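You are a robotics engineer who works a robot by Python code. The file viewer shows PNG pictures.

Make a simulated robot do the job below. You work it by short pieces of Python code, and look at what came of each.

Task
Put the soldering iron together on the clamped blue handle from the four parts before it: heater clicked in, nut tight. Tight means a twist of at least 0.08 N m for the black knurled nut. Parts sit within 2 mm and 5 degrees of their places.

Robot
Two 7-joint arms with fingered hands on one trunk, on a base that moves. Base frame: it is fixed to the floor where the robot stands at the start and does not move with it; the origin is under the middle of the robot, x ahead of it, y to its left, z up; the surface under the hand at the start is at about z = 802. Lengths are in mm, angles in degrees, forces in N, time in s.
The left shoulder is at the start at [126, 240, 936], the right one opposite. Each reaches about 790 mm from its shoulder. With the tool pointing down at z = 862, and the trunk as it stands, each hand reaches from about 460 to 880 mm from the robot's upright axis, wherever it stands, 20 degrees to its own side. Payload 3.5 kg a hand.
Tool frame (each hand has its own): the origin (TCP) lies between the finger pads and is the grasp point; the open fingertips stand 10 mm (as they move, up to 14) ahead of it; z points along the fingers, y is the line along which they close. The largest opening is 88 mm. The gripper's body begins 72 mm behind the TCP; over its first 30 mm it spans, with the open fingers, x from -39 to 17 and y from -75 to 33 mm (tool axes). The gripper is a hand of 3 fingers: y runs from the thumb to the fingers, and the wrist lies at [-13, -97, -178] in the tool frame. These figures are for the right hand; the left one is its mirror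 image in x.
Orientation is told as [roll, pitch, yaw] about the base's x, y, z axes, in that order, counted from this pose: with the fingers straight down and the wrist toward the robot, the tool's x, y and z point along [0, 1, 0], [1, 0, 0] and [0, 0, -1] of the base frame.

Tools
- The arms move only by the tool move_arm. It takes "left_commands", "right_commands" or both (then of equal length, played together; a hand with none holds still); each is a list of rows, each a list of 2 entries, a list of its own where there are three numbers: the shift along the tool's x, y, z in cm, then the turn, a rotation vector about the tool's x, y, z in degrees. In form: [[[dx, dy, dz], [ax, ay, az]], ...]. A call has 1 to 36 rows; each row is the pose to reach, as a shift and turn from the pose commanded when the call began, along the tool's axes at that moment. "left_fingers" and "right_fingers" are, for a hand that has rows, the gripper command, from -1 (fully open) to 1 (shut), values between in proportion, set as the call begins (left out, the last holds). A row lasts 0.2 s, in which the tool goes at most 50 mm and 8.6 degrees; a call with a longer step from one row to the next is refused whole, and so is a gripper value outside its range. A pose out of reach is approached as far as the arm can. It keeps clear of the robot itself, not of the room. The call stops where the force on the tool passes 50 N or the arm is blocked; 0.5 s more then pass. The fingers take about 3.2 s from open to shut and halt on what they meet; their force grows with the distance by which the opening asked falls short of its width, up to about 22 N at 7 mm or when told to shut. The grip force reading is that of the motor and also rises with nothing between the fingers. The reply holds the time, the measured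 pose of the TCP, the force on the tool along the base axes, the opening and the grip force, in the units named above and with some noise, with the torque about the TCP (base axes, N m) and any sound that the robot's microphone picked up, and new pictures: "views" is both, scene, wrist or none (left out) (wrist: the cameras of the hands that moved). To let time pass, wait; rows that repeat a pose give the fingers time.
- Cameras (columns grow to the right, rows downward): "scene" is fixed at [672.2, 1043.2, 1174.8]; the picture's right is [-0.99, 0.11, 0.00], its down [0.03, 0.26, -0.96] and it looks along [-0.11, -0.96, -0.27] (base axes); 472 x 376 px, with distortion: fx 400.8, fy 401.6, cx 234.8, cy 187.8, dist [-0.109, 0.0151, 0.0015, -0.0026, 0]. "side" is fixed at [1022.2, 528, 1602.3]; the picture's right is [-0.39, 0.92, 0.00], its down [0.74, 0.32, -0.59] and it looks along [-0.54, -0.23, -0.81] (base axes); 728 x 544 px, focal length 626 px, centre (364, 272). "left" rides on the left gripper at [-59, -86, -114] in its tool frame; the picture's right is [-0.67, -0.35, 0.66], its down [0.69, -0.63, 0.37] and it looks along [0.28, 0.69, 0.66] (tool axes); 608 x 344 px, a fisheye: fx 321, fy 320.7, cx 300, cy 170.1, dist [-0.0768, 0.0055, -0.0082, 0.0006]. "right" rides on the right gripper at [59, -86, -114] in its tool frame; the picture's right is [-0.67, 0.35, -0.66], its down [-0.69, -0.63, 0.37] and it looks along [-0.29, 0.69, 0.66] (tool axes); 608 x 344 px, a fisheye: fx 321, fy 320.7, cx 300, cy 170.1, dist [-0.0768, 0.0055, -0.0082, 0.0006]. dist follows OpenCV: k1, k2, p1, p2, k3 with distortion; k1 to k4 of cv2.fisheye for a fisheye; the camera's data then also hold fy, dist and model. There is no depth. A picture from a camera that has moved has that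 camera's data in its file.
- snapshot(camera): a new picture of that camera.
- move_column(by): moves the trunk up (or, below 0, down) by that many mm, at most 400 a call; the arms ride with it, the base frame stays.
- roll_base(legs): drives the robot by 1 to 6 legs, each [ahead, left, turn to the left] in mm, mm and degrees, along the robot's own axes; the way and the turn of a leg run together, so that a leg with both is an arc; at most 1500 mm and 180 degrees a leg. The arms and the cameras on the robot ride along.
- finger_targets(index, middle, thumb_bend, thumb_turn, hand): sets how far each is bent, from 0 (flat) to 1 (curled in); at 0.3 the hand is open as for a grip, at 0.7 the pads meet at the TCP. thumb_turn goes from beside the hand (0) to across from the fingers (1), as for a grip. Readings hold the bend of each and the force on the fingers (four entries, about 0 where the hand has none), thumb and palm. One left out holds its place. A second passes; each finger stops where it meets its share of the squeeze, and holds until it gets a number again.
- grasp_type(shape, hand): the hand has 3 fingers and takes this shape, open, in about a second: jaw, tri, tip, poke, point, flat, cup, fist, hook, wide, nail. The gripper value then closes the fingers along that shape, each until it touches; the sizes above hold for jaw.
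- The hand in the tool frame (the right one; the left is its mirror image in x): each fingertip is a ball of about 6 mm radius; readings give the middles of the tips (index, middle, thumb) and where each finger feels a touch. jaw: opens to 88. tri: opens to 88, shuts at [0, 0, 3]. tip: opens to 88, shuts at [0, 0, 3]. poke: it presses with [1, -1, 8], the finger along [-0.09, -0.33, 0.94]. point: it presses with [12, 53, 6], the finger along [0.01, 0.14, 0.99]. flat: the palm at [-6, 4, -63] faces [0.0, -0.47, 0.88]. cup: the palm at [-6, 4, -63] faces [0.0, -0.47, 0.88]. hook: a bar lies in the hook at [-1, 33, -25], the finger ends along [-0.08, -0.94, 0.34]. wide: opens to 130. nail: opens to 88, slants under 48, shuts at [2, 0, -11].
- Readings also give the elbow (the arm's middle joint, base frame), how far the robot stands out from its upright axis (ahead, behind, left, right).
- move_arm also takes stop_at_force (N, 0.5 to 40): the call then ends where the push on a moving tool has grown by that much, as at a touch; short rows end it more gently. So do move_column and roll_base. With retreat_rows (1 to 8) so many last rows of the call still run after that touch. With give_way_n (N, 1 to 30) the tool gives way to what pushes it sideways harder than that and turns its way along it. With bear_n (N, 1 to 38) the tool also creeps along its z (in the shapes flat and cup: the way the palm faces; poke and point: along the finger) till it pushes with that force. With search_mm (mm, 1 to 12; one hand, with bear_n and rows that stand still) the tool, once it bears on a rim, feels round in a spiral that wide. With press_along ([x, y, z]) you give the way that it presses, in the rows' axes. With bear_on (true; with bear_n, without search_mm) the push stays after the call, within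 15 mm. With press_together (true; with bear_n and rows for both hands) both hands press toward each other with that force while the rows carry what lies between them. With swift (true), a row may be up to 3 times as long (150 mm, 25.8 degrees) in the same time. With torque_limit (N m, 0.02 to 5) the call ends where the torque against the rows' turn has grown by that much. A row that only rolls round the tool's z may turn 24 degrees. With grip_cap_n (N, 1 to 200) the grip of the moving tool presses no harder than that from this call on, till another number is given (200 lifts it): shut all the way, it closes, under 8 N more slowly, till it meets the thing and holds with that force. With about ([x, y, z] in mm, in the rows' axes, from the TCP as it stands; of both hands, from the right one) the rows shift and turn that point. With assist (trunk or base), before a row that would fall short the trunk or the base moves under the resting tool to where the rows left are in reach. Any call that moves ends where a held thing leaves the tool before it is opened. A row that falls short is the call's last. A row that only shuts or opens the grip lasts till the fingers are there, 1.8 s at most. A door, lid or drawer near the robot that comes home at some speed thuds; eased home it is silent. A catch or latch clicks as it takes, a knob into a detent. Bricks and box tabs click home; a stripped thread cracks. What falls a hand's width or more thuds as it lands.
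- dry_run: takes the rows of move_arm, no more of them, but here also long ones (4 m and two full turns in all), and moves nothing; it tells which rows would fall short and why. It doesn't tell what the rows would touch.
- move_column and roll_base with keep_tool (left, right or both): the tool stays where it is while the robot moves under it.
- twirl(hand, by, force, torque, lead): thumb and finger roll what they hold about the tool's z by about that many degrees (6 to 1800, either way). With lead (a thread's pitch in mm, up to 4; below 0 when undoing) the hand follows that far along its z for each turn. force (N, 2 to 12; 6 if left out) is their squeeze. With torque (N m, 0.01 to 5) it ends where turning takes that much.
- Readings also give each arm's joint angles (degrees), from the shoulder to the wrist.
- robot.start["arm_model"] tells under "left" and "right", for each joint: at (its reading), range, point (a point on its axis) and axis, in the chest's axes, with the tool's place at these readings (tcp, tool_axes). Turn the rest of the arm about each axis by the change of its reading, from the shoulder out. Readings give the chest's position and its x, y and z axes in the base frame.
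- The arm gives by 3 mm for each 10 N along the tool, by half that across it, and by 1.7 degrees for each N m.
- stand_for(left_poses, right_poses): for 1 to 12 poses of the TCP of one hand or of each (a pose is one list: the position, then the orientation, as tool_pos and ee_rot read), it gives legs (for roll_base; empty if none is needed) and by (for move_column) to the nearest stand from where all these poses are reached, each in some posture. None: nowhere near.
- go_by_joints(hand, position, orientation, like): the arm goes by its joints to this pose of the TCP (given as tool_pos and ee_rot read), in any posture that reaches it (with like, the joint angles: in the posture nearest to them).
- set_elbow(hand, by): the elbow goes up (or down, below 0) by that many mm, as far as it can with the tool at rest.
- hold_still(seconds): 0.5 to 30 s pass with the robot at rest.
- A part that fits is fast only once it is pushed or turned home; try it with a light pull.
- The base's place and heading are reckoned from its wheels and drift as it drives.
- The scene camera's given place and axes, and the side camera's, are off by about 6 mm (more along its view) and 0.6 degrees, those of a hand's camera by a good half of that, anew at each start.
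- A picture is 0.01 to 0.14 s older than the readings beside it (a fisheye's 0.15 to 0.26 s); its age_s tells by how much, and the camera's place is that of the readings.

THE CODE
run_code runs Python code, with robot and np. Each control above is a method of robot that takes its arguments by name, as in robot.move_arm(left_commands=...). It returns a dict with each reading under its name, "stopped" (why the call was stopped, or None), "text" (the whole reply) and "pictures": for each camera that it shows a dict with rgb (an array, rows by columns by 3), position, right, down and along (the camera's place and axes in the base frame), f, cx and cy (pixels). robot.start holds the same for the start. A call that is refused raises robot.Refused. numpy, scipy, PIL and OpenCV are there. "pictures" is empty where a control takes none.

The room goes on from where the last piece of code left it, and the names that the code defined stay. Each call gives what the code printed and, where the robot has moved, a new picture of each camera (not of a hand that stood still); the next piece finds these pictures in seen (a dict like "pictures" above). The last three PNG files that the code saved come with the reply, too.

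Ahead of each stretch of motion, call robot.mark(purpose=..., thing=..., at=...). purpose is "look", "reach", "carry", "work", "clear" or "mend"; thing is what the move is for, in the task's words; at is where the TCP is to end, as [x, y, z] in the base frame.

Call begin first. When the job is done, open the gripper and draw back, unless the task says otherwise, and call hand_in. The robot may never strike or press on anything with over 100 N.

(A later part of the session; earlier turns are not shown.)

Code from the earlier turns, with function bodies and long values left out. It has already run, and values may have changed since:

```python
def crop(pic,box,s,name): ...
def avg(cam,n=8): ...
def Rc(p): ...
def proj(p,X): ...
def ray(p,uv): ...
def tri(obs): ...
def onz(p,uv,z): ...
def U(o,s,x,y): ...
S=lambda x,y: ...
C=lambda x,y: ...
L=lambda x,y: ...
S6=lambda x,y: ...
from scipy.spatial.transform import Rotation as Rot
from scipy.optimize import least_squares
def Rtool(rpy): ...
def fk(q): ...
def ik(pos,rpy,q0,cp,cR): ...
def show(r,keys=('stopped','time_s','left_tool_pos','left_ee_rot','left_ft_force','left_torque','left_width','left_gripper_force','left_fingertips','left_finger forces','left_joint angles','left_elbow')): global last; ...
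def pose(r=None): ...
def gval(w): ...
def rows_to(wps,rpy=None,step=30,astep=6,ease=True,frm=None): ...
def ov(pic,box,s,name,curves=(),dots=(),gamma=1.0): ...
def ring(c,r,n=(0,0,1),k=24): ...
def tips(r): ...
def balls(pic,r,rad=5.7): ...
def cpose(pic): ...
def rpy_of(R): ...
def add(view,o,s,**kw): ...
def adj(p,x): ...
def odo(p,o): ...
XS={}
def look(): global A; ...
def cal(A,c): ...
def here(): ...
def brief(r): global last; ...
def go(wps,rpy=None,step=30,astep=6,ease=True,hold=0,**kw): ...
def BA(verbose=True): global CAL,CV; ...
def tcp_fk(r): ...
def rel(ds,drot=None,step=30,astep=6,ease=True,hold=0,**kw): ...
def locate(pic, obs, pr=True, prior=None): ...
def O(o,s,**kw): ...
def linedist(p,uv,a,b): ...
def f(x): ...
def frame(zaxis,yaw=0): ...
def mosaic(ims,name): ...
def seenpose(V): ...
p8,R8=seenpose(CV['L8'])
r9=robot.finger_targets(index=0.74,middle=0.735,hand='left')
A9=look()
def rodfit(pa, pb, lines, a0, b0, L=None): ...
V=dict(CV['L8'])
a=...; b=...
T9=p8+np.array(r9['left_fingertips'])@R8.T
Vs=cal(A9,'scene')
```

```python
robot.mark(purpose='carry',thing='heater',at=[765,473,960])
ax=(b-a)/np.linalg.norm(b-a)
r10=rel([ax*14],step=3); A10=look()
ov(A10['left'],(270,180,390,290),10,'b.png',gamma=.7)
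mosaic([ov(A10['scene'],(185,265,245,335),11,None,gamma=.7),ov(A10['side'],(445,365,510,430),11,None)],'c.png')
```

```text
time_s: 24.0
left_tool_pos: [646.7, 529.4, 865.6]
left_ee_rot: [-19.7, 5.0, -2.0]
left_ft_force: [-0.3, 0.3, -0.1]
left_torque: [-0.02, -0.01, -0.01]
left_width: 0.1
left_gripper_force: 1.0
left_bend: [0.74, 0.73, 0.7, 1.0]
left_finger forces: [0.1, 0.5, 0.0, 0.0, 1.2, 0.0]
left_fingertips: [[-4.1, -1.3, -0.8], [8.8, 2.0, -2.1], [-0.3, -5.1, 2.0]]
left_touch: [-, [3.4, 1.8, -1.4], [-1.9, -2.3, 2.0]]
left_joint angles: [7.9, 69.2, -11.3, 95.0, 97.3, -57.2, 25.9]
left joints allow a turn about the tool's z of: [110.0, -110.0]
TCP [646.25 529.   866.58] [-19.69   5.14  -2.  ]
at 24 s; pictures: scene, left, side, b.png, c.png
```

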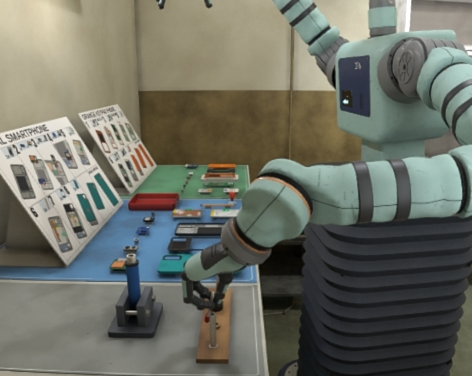

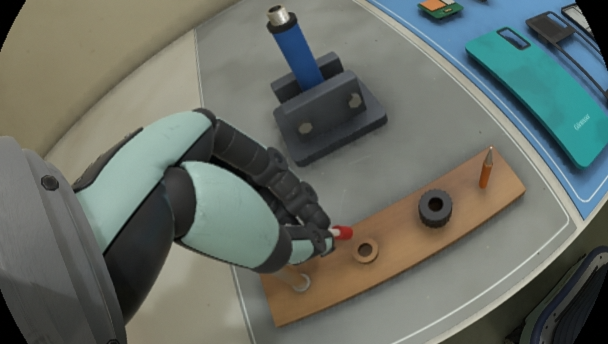

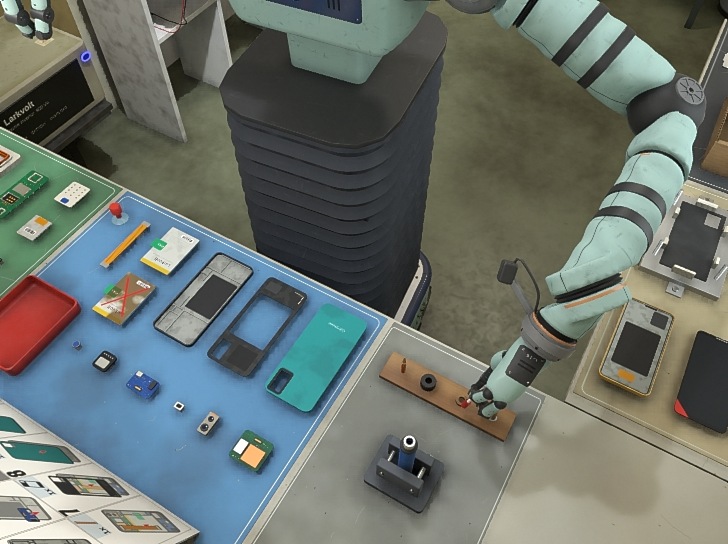

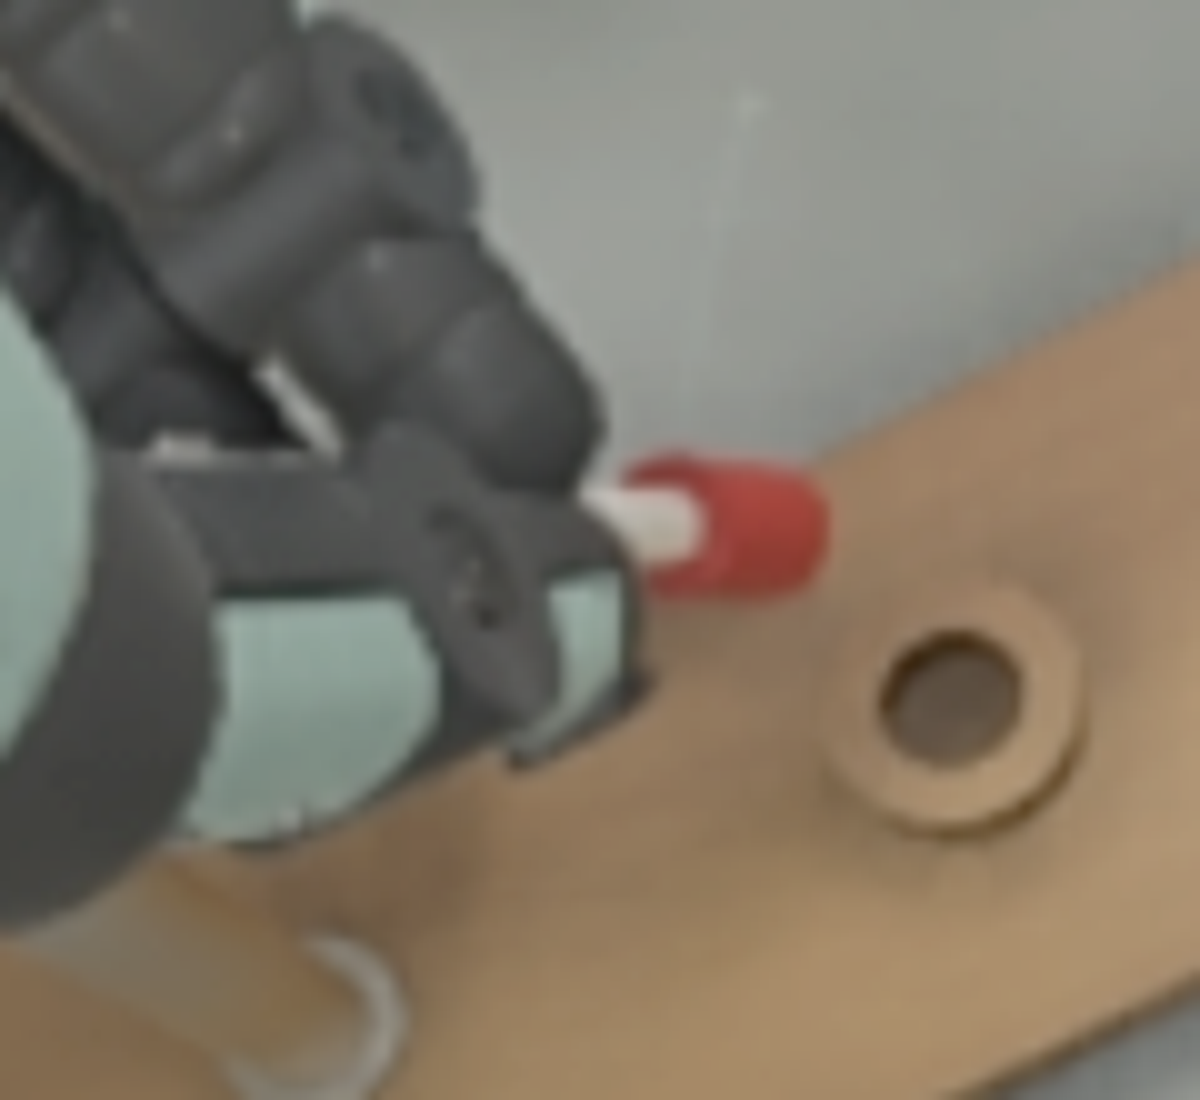

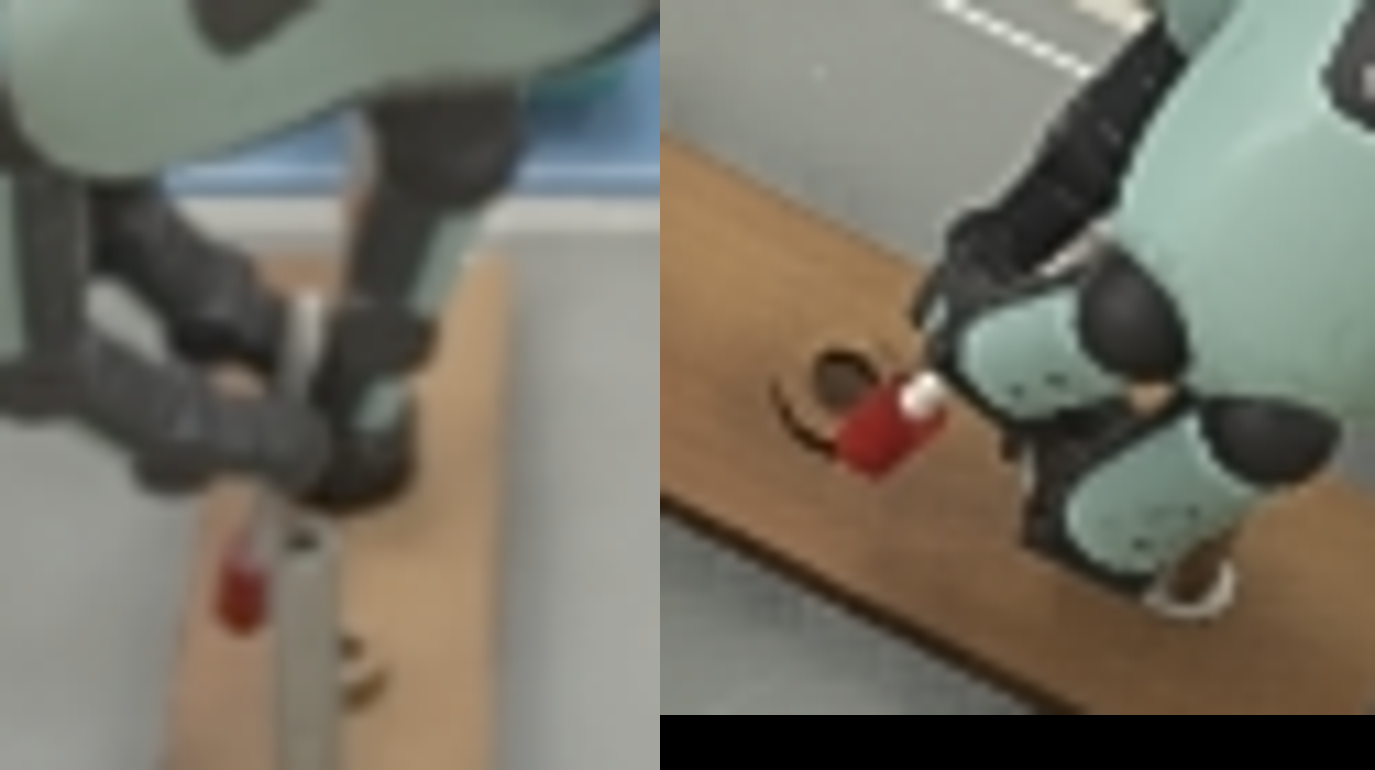

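```python
r11=robot.hold_still(seconds=1.0); brief(r11); A11=look()
mosaic([ov(A10['left'],(300,205,365,265),10,None,gamma=.7),ov(A11['left'],(300,205,365,265),10,None,gamma=.7)],'a.png')
ov(cal(A11,'left'),(270,110,570,320),4.5,'b.png',dots=[XS[k] for k in XS],gamma=.8)
mosaic([ov(A11['scene'],(190,280,230,330),16,None,gamma=.7),ov(A11['side'],(452,375,494,417),16,None,gamma=.7)],'c.png')
```

```text
time_s: 25.0
left_tool_pos: [646.7, 529.4, 865.6]
left_ee_rot: [-19.7, 5.0, -2.0]
left_ft_force: [1.3, 0.4, 0.0]
left_mean force: [-0.12, 0.21, 0.03]
left_torque: [0.0, 0.0, -0.01]
left_width: 0.1
left_gripper_force: 1.2
left_bend: [0.74, 0.73, 0.7, 1.0]
left_finger forces: [1.1, 0.7, 0.1, 0.1, 0.1, 0.1]
left_fingertips: [[-4.0, -1.8, -0.9], [9.1, 0.7, -1.2], [1.0, -7.6, 3.4]]
left_touch: [[-0.5, -0.8, 0.9], [4.7, -0.3, -0.8], -]
left_joint angles: [7.9, 69.2, -11.3, 95.0, 97.3, -57.2, 25.9]
TCP [646.24 528.98 866.47] [-19.7    5.14  -2.  ]
at 25 s; pictures: scene, side, a.png, b.png, c.png
```

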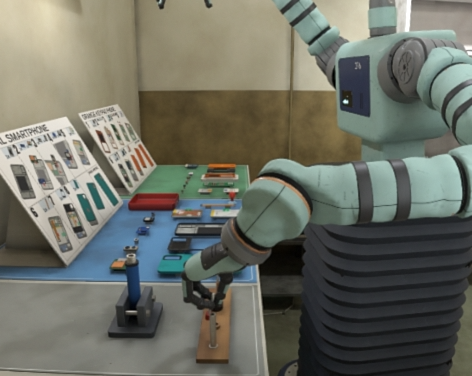

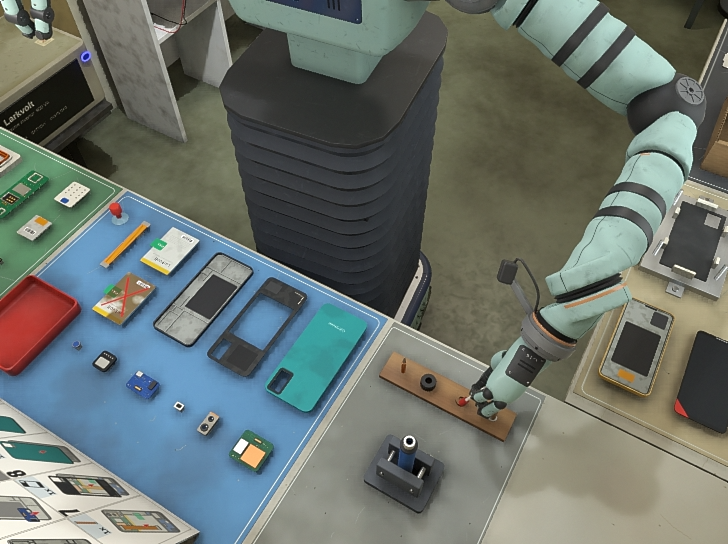

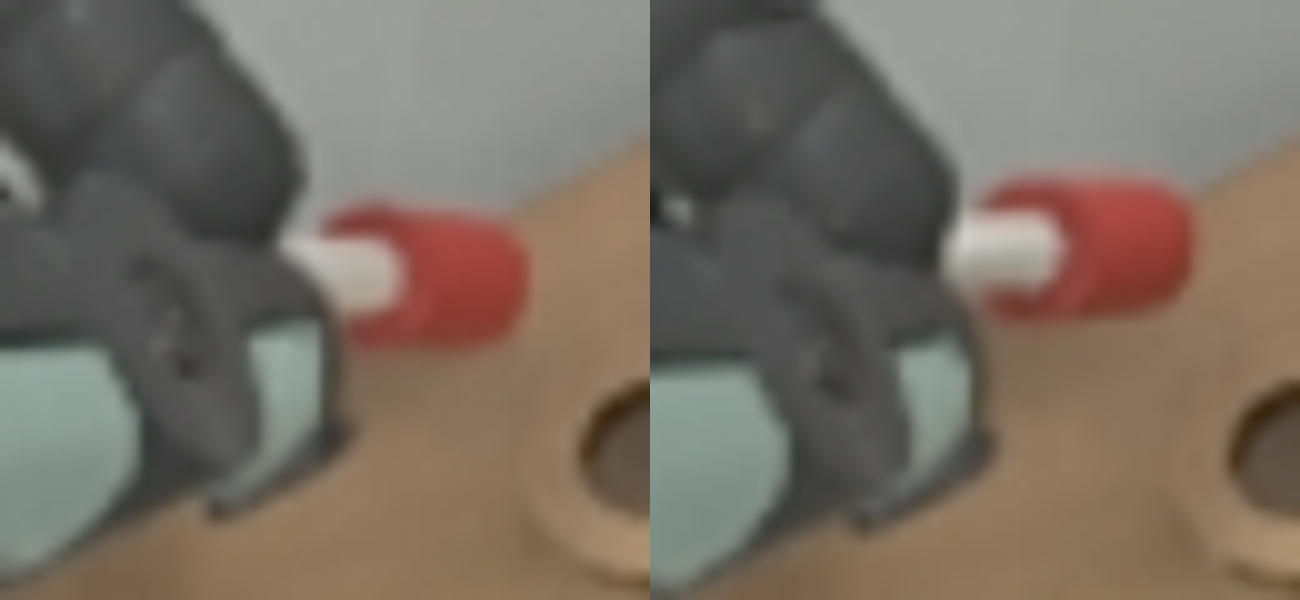

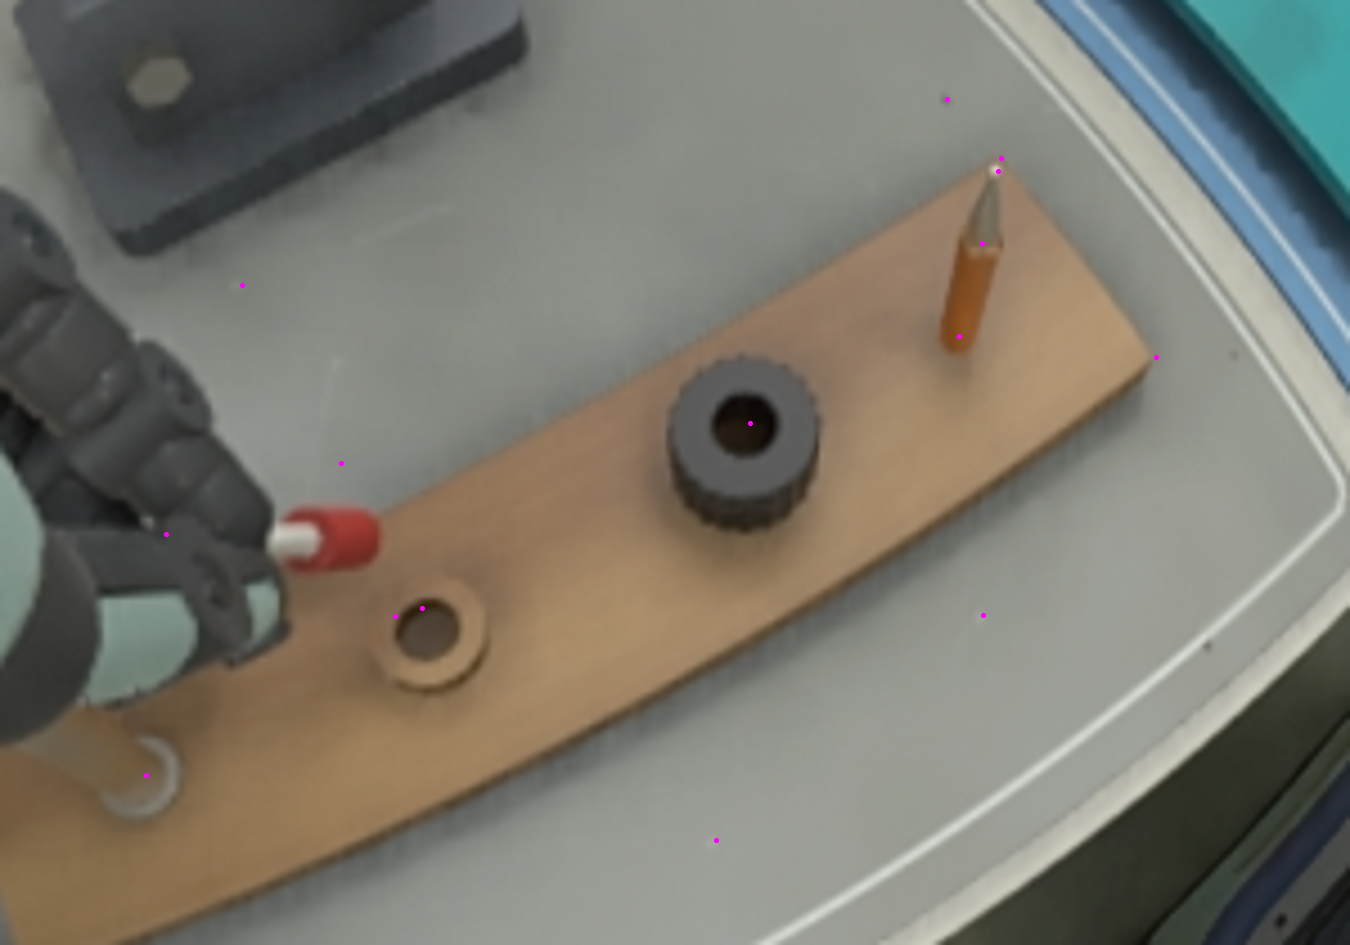

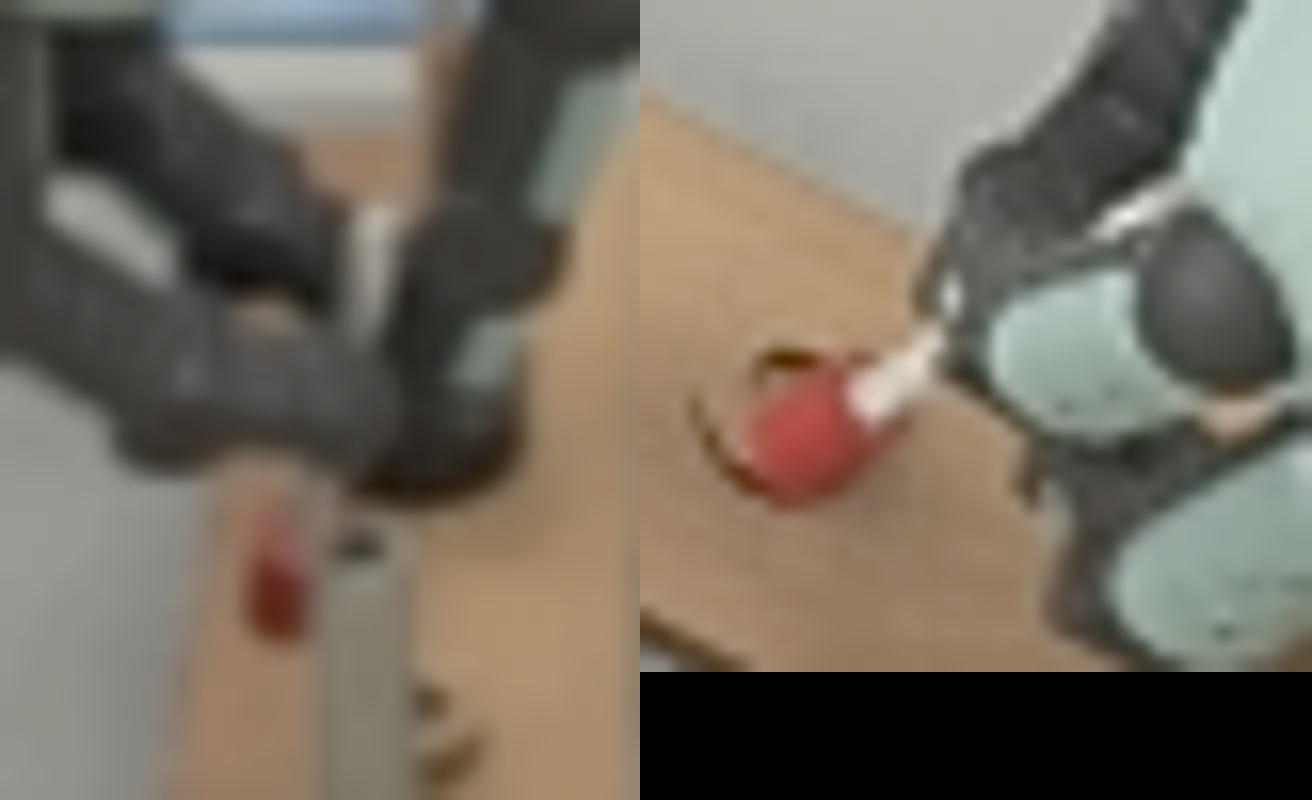

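```python
V11,p11,R11=locate(A11['left'],O((270,110),4.5,tip_top=(995,170),nut_top=(745,425),b1=(1153,357),d1=(945,99),d3=(981,616),d5=(714,842),d4=(238,287)))
a10,e=tri([(V11,U((300,205),10,368,275)),(CV['side'],U((445,365),11,258,400)),(CV['scene'],U((185,265),11,250,565))]); print(R11.T@(a10-p11),e)
a11,e=tri([(V11,U((300,205),10,378,248)),(CV['side'],U((452,375),16,228,398)),(CV['scene'],U((190,280),16,298,540))]); print(R11.T@(a11-p11),e,a11)
for a_ in (a10,a11): print(np.linalg.norm(R11.T@(a_-p11)-[2.3,-1,-1]))
print(np.linalg.norm(np.array([2.09,-.94,28.59])-[2.3,-2,-1]))
A11b=look(); print(np.abs(A11b['left']['rgb'].astype(int)-A11['left']['rgb'])[200:270,290:370].max())
col=onz(V11,U((270,110),4.5,427,629),813); print(col)
ov(V11,(320,210,390,275),14,'a.png',curves=[ring(col,4.7)])
mosaic([ov(CV['L7'],(290,15,335,65),14,None,curves=[ring(XS['mouth'],4.7),ring(XS['mouth'],7),ring(XS['mouth']-[0,0,10],7)],gamma=.6),ov(CV['side'],(395,428,425,458),22,None,curves=[ring(XS['mouth'],4.7),ring(XS['mouth'],7)],gamma=.6)],'b.png')
```

```text
seen TCP [646.21 528.32 866.02] [-19.69   5.13  -2.09] res [-0.1  0.2  0.3 -0.3  0.3  0.1 -0.1  0.1 -0.1 -0.1 -0.3 -0.1  0.  -0.1]
[ 3.29  7.65 30.25] [array([-0.6,  1.2]), array([-0.5,  0.8]), array([ 0.5, -0.6])]
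[ 0.17  7.   28.69] [array([1.2, 0.7]), array([0.4, 0.5]), array([-0.2, -0.4])] [650.41 518.66 838.43]
32.44260247794738
30.82478770052022
29.60972475387098
TCP [646.24 528.98 866.47] [-19.7    5.14  -2.  ]
3
[641.51 512.07 813.  ]
at 25 s; pictures: a.png, b.png
```

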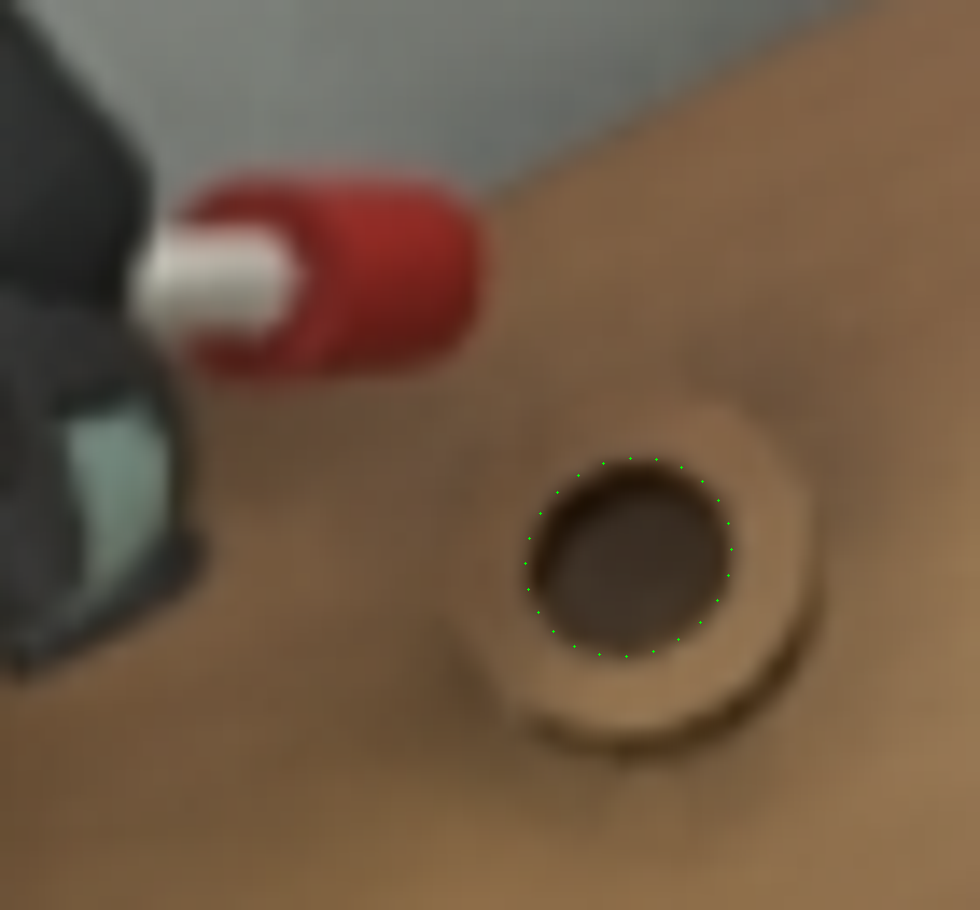

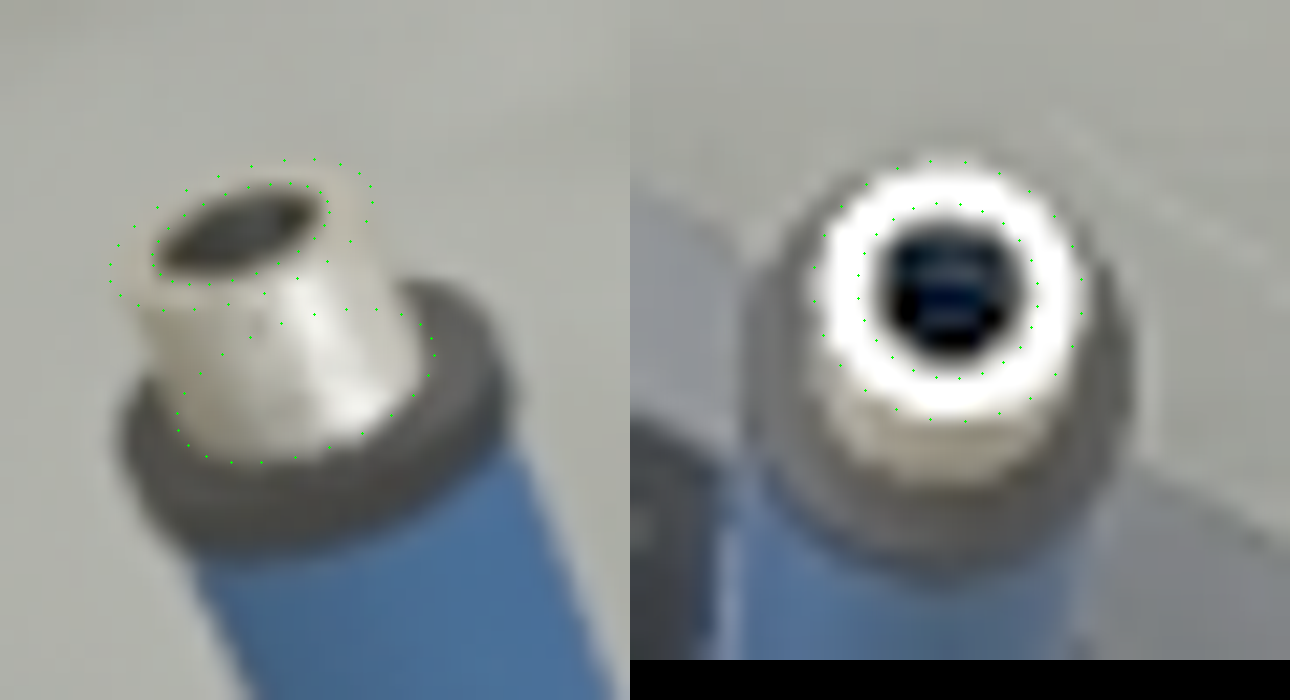

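```python
def bez(P,n=30):
    from math import comb
    P=np.array(P,float); k=len(P)-1; t=np.linspace(0,1,n+1)[1:,None]
    return sum(comb(k,i)*t**i*(1-t)**(k-i)*P[i] for i in range(k+1))
M=XS['mouth'].copy(); print(M)
Rn=Rtool([0,14,0]); bt=np.array([1.5,10.8,43])
tg=M+[0,0,12]-Rn@bt; print(tg)
path=bez([p11,p11+[5,-5,75],tg+[-70,25,14],tg])
r12=rel(path-p11,drot=Rot.from_matrix(Rn@R11.T).as_rotvec(degrees=True),step=20); A12=look()
def trio(A,V=None,X=None,curves=(),dots=(),hw=45,name='a.png',g=.75):
    V=V or cal(A,'left'); ims=[]
    for v,h,s in((V,hw,720/(2*hw)),(cal(A,'scene'),int(hw*.45),720/(2*int(hw*.45)))):
        u,w=proj(v,X)[0].round().astype(int); box=(u-h,w-h,u+h,w+h); print(box[:2],s)
        ims.append(ov(v,box,s,None,curves,dots,gamma=g))
    mosaic(ims,name)
trio(A12,X=M+[0,0,20],dots=[M])
```

```text
[762.77 474.97 917.17]
[762.69 473.47 973.51]
time_s: 26.4
left_tool_pos: [649.5, 525.4, 894.1]
left_ee_rot: [-17.0, 6.4, -1.6]
left_ft_force: [0.3, 0.0, -0.2]
left_torque: [0.02, -0.01, 0.03]
left_width: 0.1
left_gripper_force: 0.4
left_bend: [0.74, 0.73, 0.69, 1.0]
left_finger forces: [0.0, 0.7, 0.1, 0.0, 0.0, 0.1]
left_fingertips: [[-4.2, -0.7, -0.8], [9.1, 1.9, -1.4], [0.8, -8.7, 2.9]]
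left_touch: [-, [4.5, 0.6, -1.0], -]
left_joint angles: [10.0, 72.8, -11.1, 98.6, 96.8, -61.7, 33.0]
left joints allow a turn about the tool's z of: [100.0, -100.0]
stopped in row 4 (left hand): the held thing left the tool; the commanded pose is now the measured one
TCP [649.73 526.58 895.1 ] [-17.08   6.39  -1.73]
(np.int64(230), np.int64(-27)) 8.0
(np.int64(109), np.int64(222)) 18.0
at 27 s; pictures: scene, left, side, a.png
```

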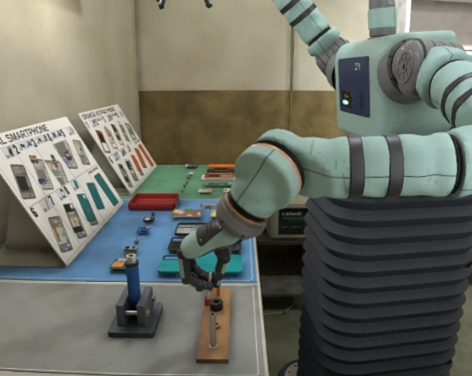

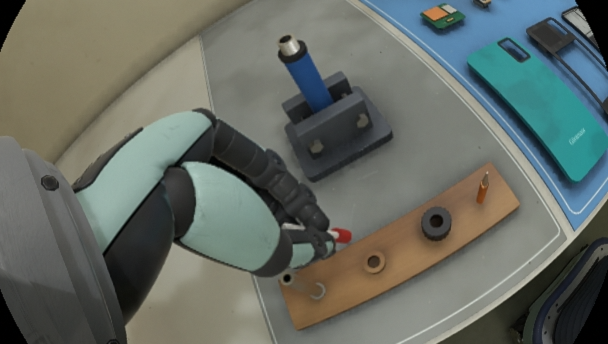

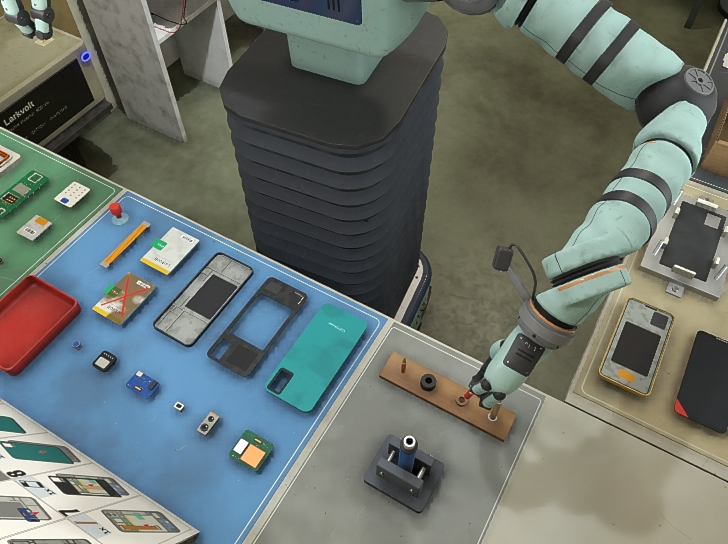

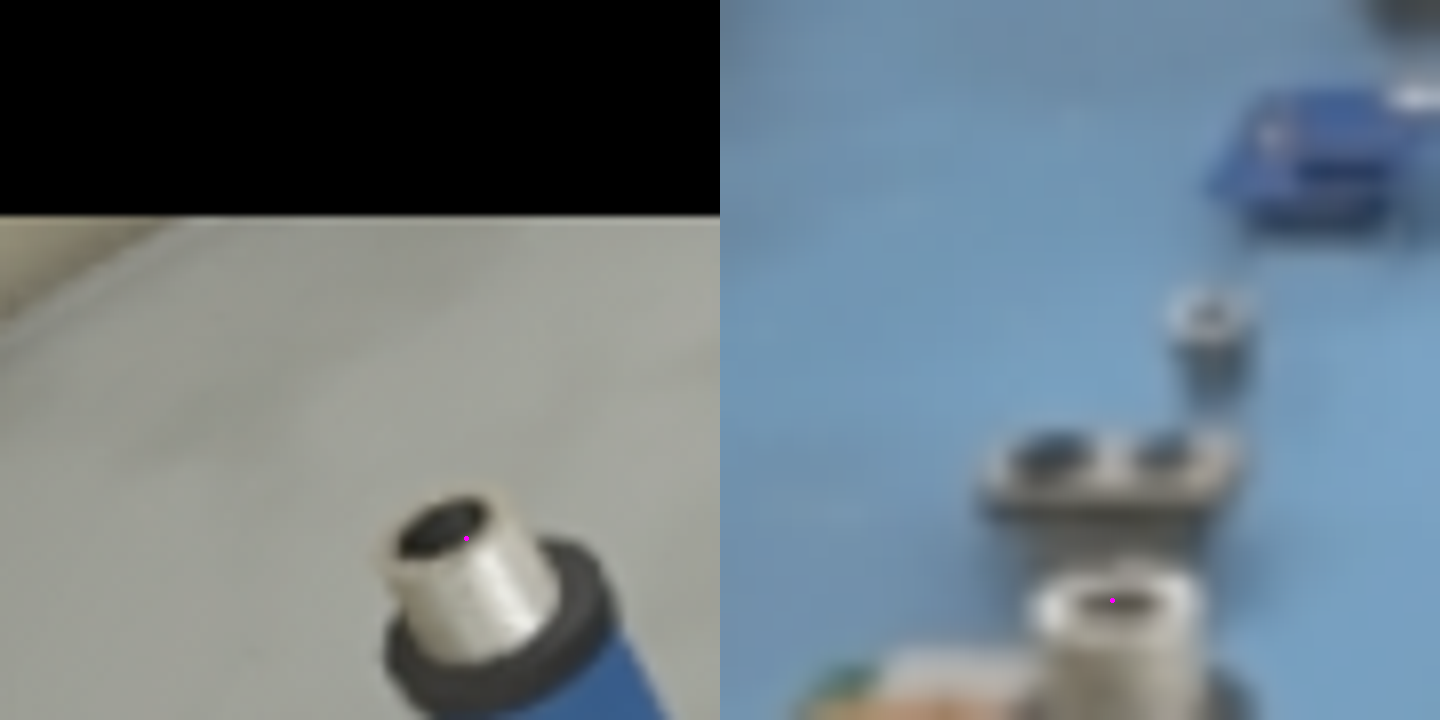

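```python
A12=look()
mosaic([ov(A11['left'],(275,195,365,275),8,None,gamma=.7),ov(A12['left'],(275,195,365,275),8,None,gamma=.7)],'a.png')
mosaic([ov(A12['scene'],(185,260,230,315),15,None,gamma=.7),ov(A12['side'],(452,368,498,414),16,None,gamma=.7)],'c.png')
```

```text
TCP [649.73 526.58 895.1 ] [-17.08   6.39  -1.73]
at 27 s; pictures: a.png, c.png
```

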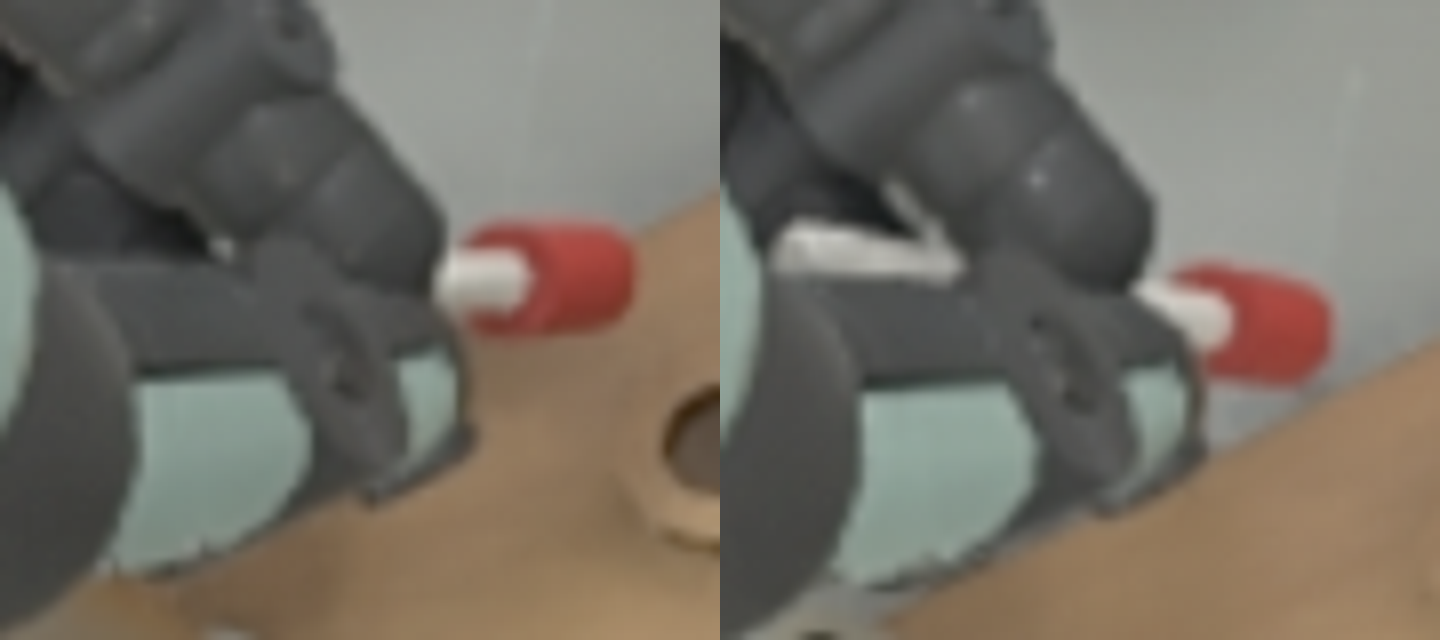

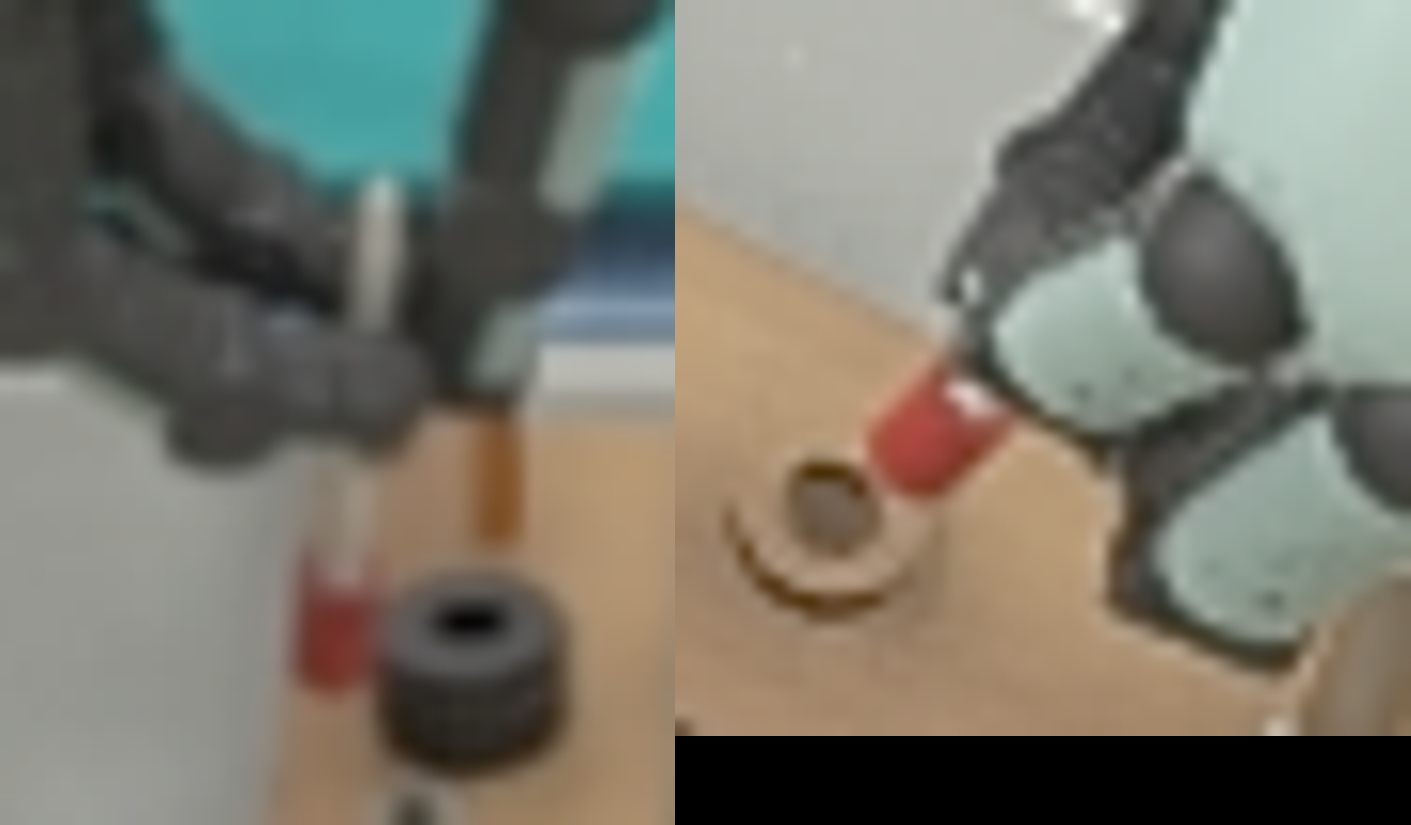

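```python
def redblob(pic):
    im=pic['rgb'][205:270,315:375].astype(int); m=(im[...,0]>1.9*im[...,1])&(im[...,0]>60)&(np.abs(im[...,1]-im[...,2])<14)
    ys,xs=np.nonzero(m); return (len(xs),xs.mean()+315,ys.mean()+205) if len(xs) else (0,0,0)
print([redblob(a['left']) for a in (A9,A10,A11,A12)])
def est():
    p,R=here(); return (p+np.array(last['left_tool_pos']))/2,R
p,R=est()
Rn=Rtool([0,12,0]); bt=np.array([3,8.5,44])
tg=M+[0,0,11]-Rn@bt; print(tg)
path=bez([p,p+[12,-6,50],tg+[-65,25,12],tg])
r13=rel(path-p,drot=Rot.from_matrix(Rn@R.T).as_rotvec(degrees=True),step=20); A13=look()
print(redblob(A13['left']))
trio(A13,X=est()[0]+est()[1]@np.array([2,7,35]),dots=[M])
```

```text
[(227, np.float64(350.57709251101323), np.float64(245.38766519823787)), (173, np.float64(343.7456647398844), np.float64(232.77456647398844)), (187, np.float64(345.05882352941177), np.float64(229.36363636363637)), (161, np.float64(343.0807453416149), np.float64(235.5527950310559))]
[763.6  471.97 972.98]
time_s: 30.0
left_tool_pos: [763.5, 473.2, 971.7]
left_ee_rot: [0.2, 12.0, 0.3]
left_ft_force: [-0.6, 0.6, -0.3]
left_torque: [-0.01, -0.02, 0.0]
left_width: 0.1
left_gripper_force: 0.2
left_bend: [0.74, 0.72, 0.69, 1.0]
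left_finger forces: [0.0, 0.5, 0.0, 0.1, 0.0, 0.1]
left_fingertips: [[-4.3, -1.5, -1.1], [9.1, 1.9, -1.4], [0.8, -8.7, 2.9]]
left_touch: [-, [4.5, 0.9, -1.0], -]
left_joint angles: [51.8, 62.8, -33.7, 85.0, 90.9, -92.7, 53.2]
left joints allow a turn about the tool's z of: [80.0, -120.0]
TCP [763.49 472.04 972.42] [ 0.05 12.08  0.14]
(150, np.float64(344.97333333333336), np.float64(235.06))
(np.int64(297), np.int64(190)) 8.0
(np.int64(109), np.int64(223)) 18.0
at 32 s; pictures: scene, left, side, a.png
```

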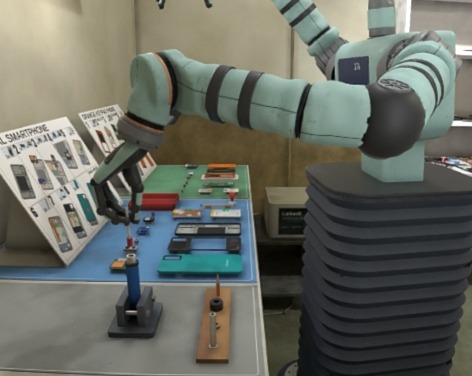

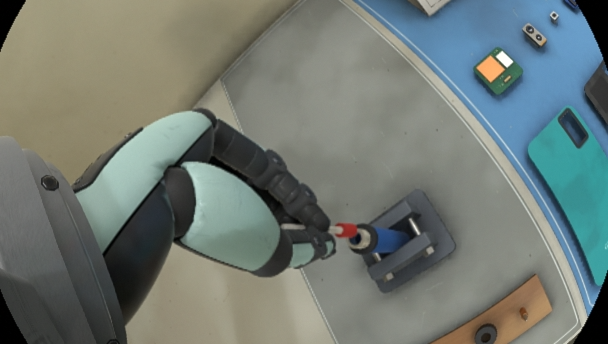

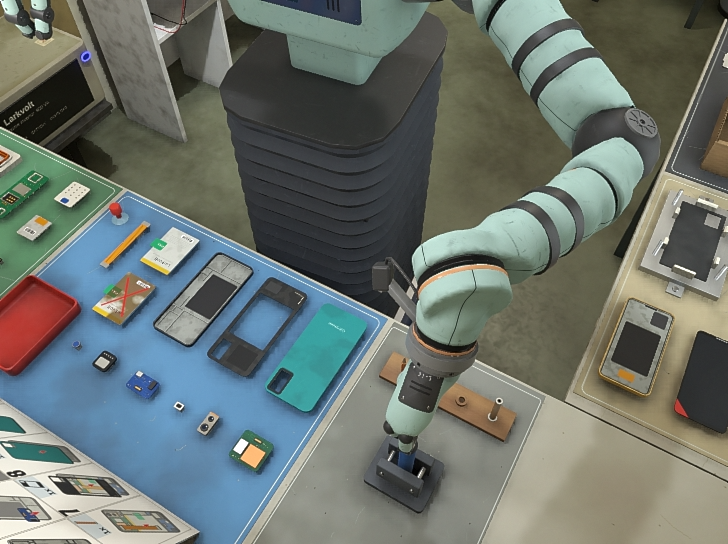

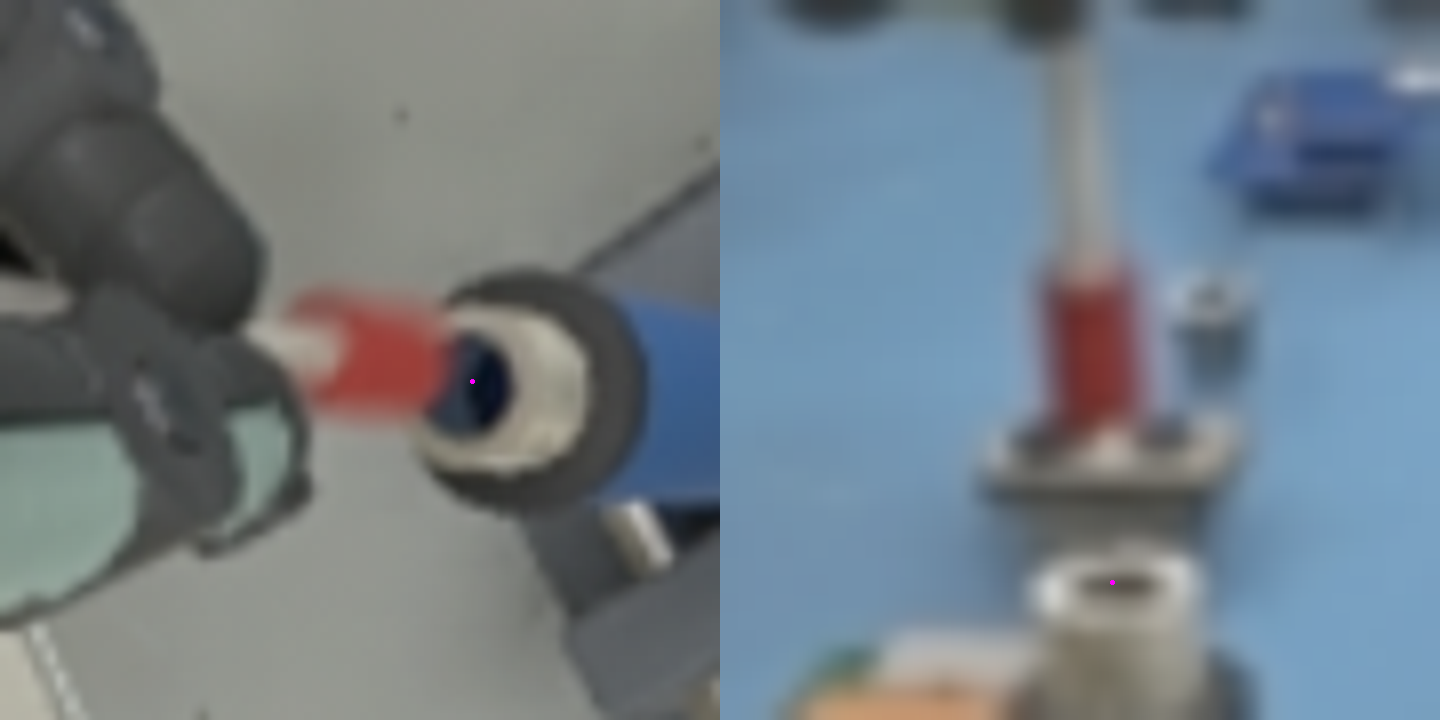

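```python
A13b=look()
print(redblob(A13b['left']),redblob(seen['left']))
trio(A13b,X=est()[0]+est()[1]@np.array([2,7,35]),dots=[M])
ov(cal(A13b,'left'),(330,170,570,344),5,'b.png',dots=[XS[k] for k in XS],gamma=.8)
mosaic([ov(A13b['scene'],(105,190,155,270),12,None,gamma=.7),ov(A13b['side'],(380,410,430,470),14,None,gamma=.7)],'c.png')
```

```text
TCP [763.49 472.05 972.39] [ 0.05 12.08  0.14]
(198, np.float64(347.8888888888889), np.float64(230.16666666666666)) (197, np.float64(347.84771573604064), np.float64(230.1522842639594))
(np.int64(297), np.int64(190)) 8.0
(np.int64(109), np.int64(223)) 18.0
at 32 s; pictures: a.png, b.png, c.png
```

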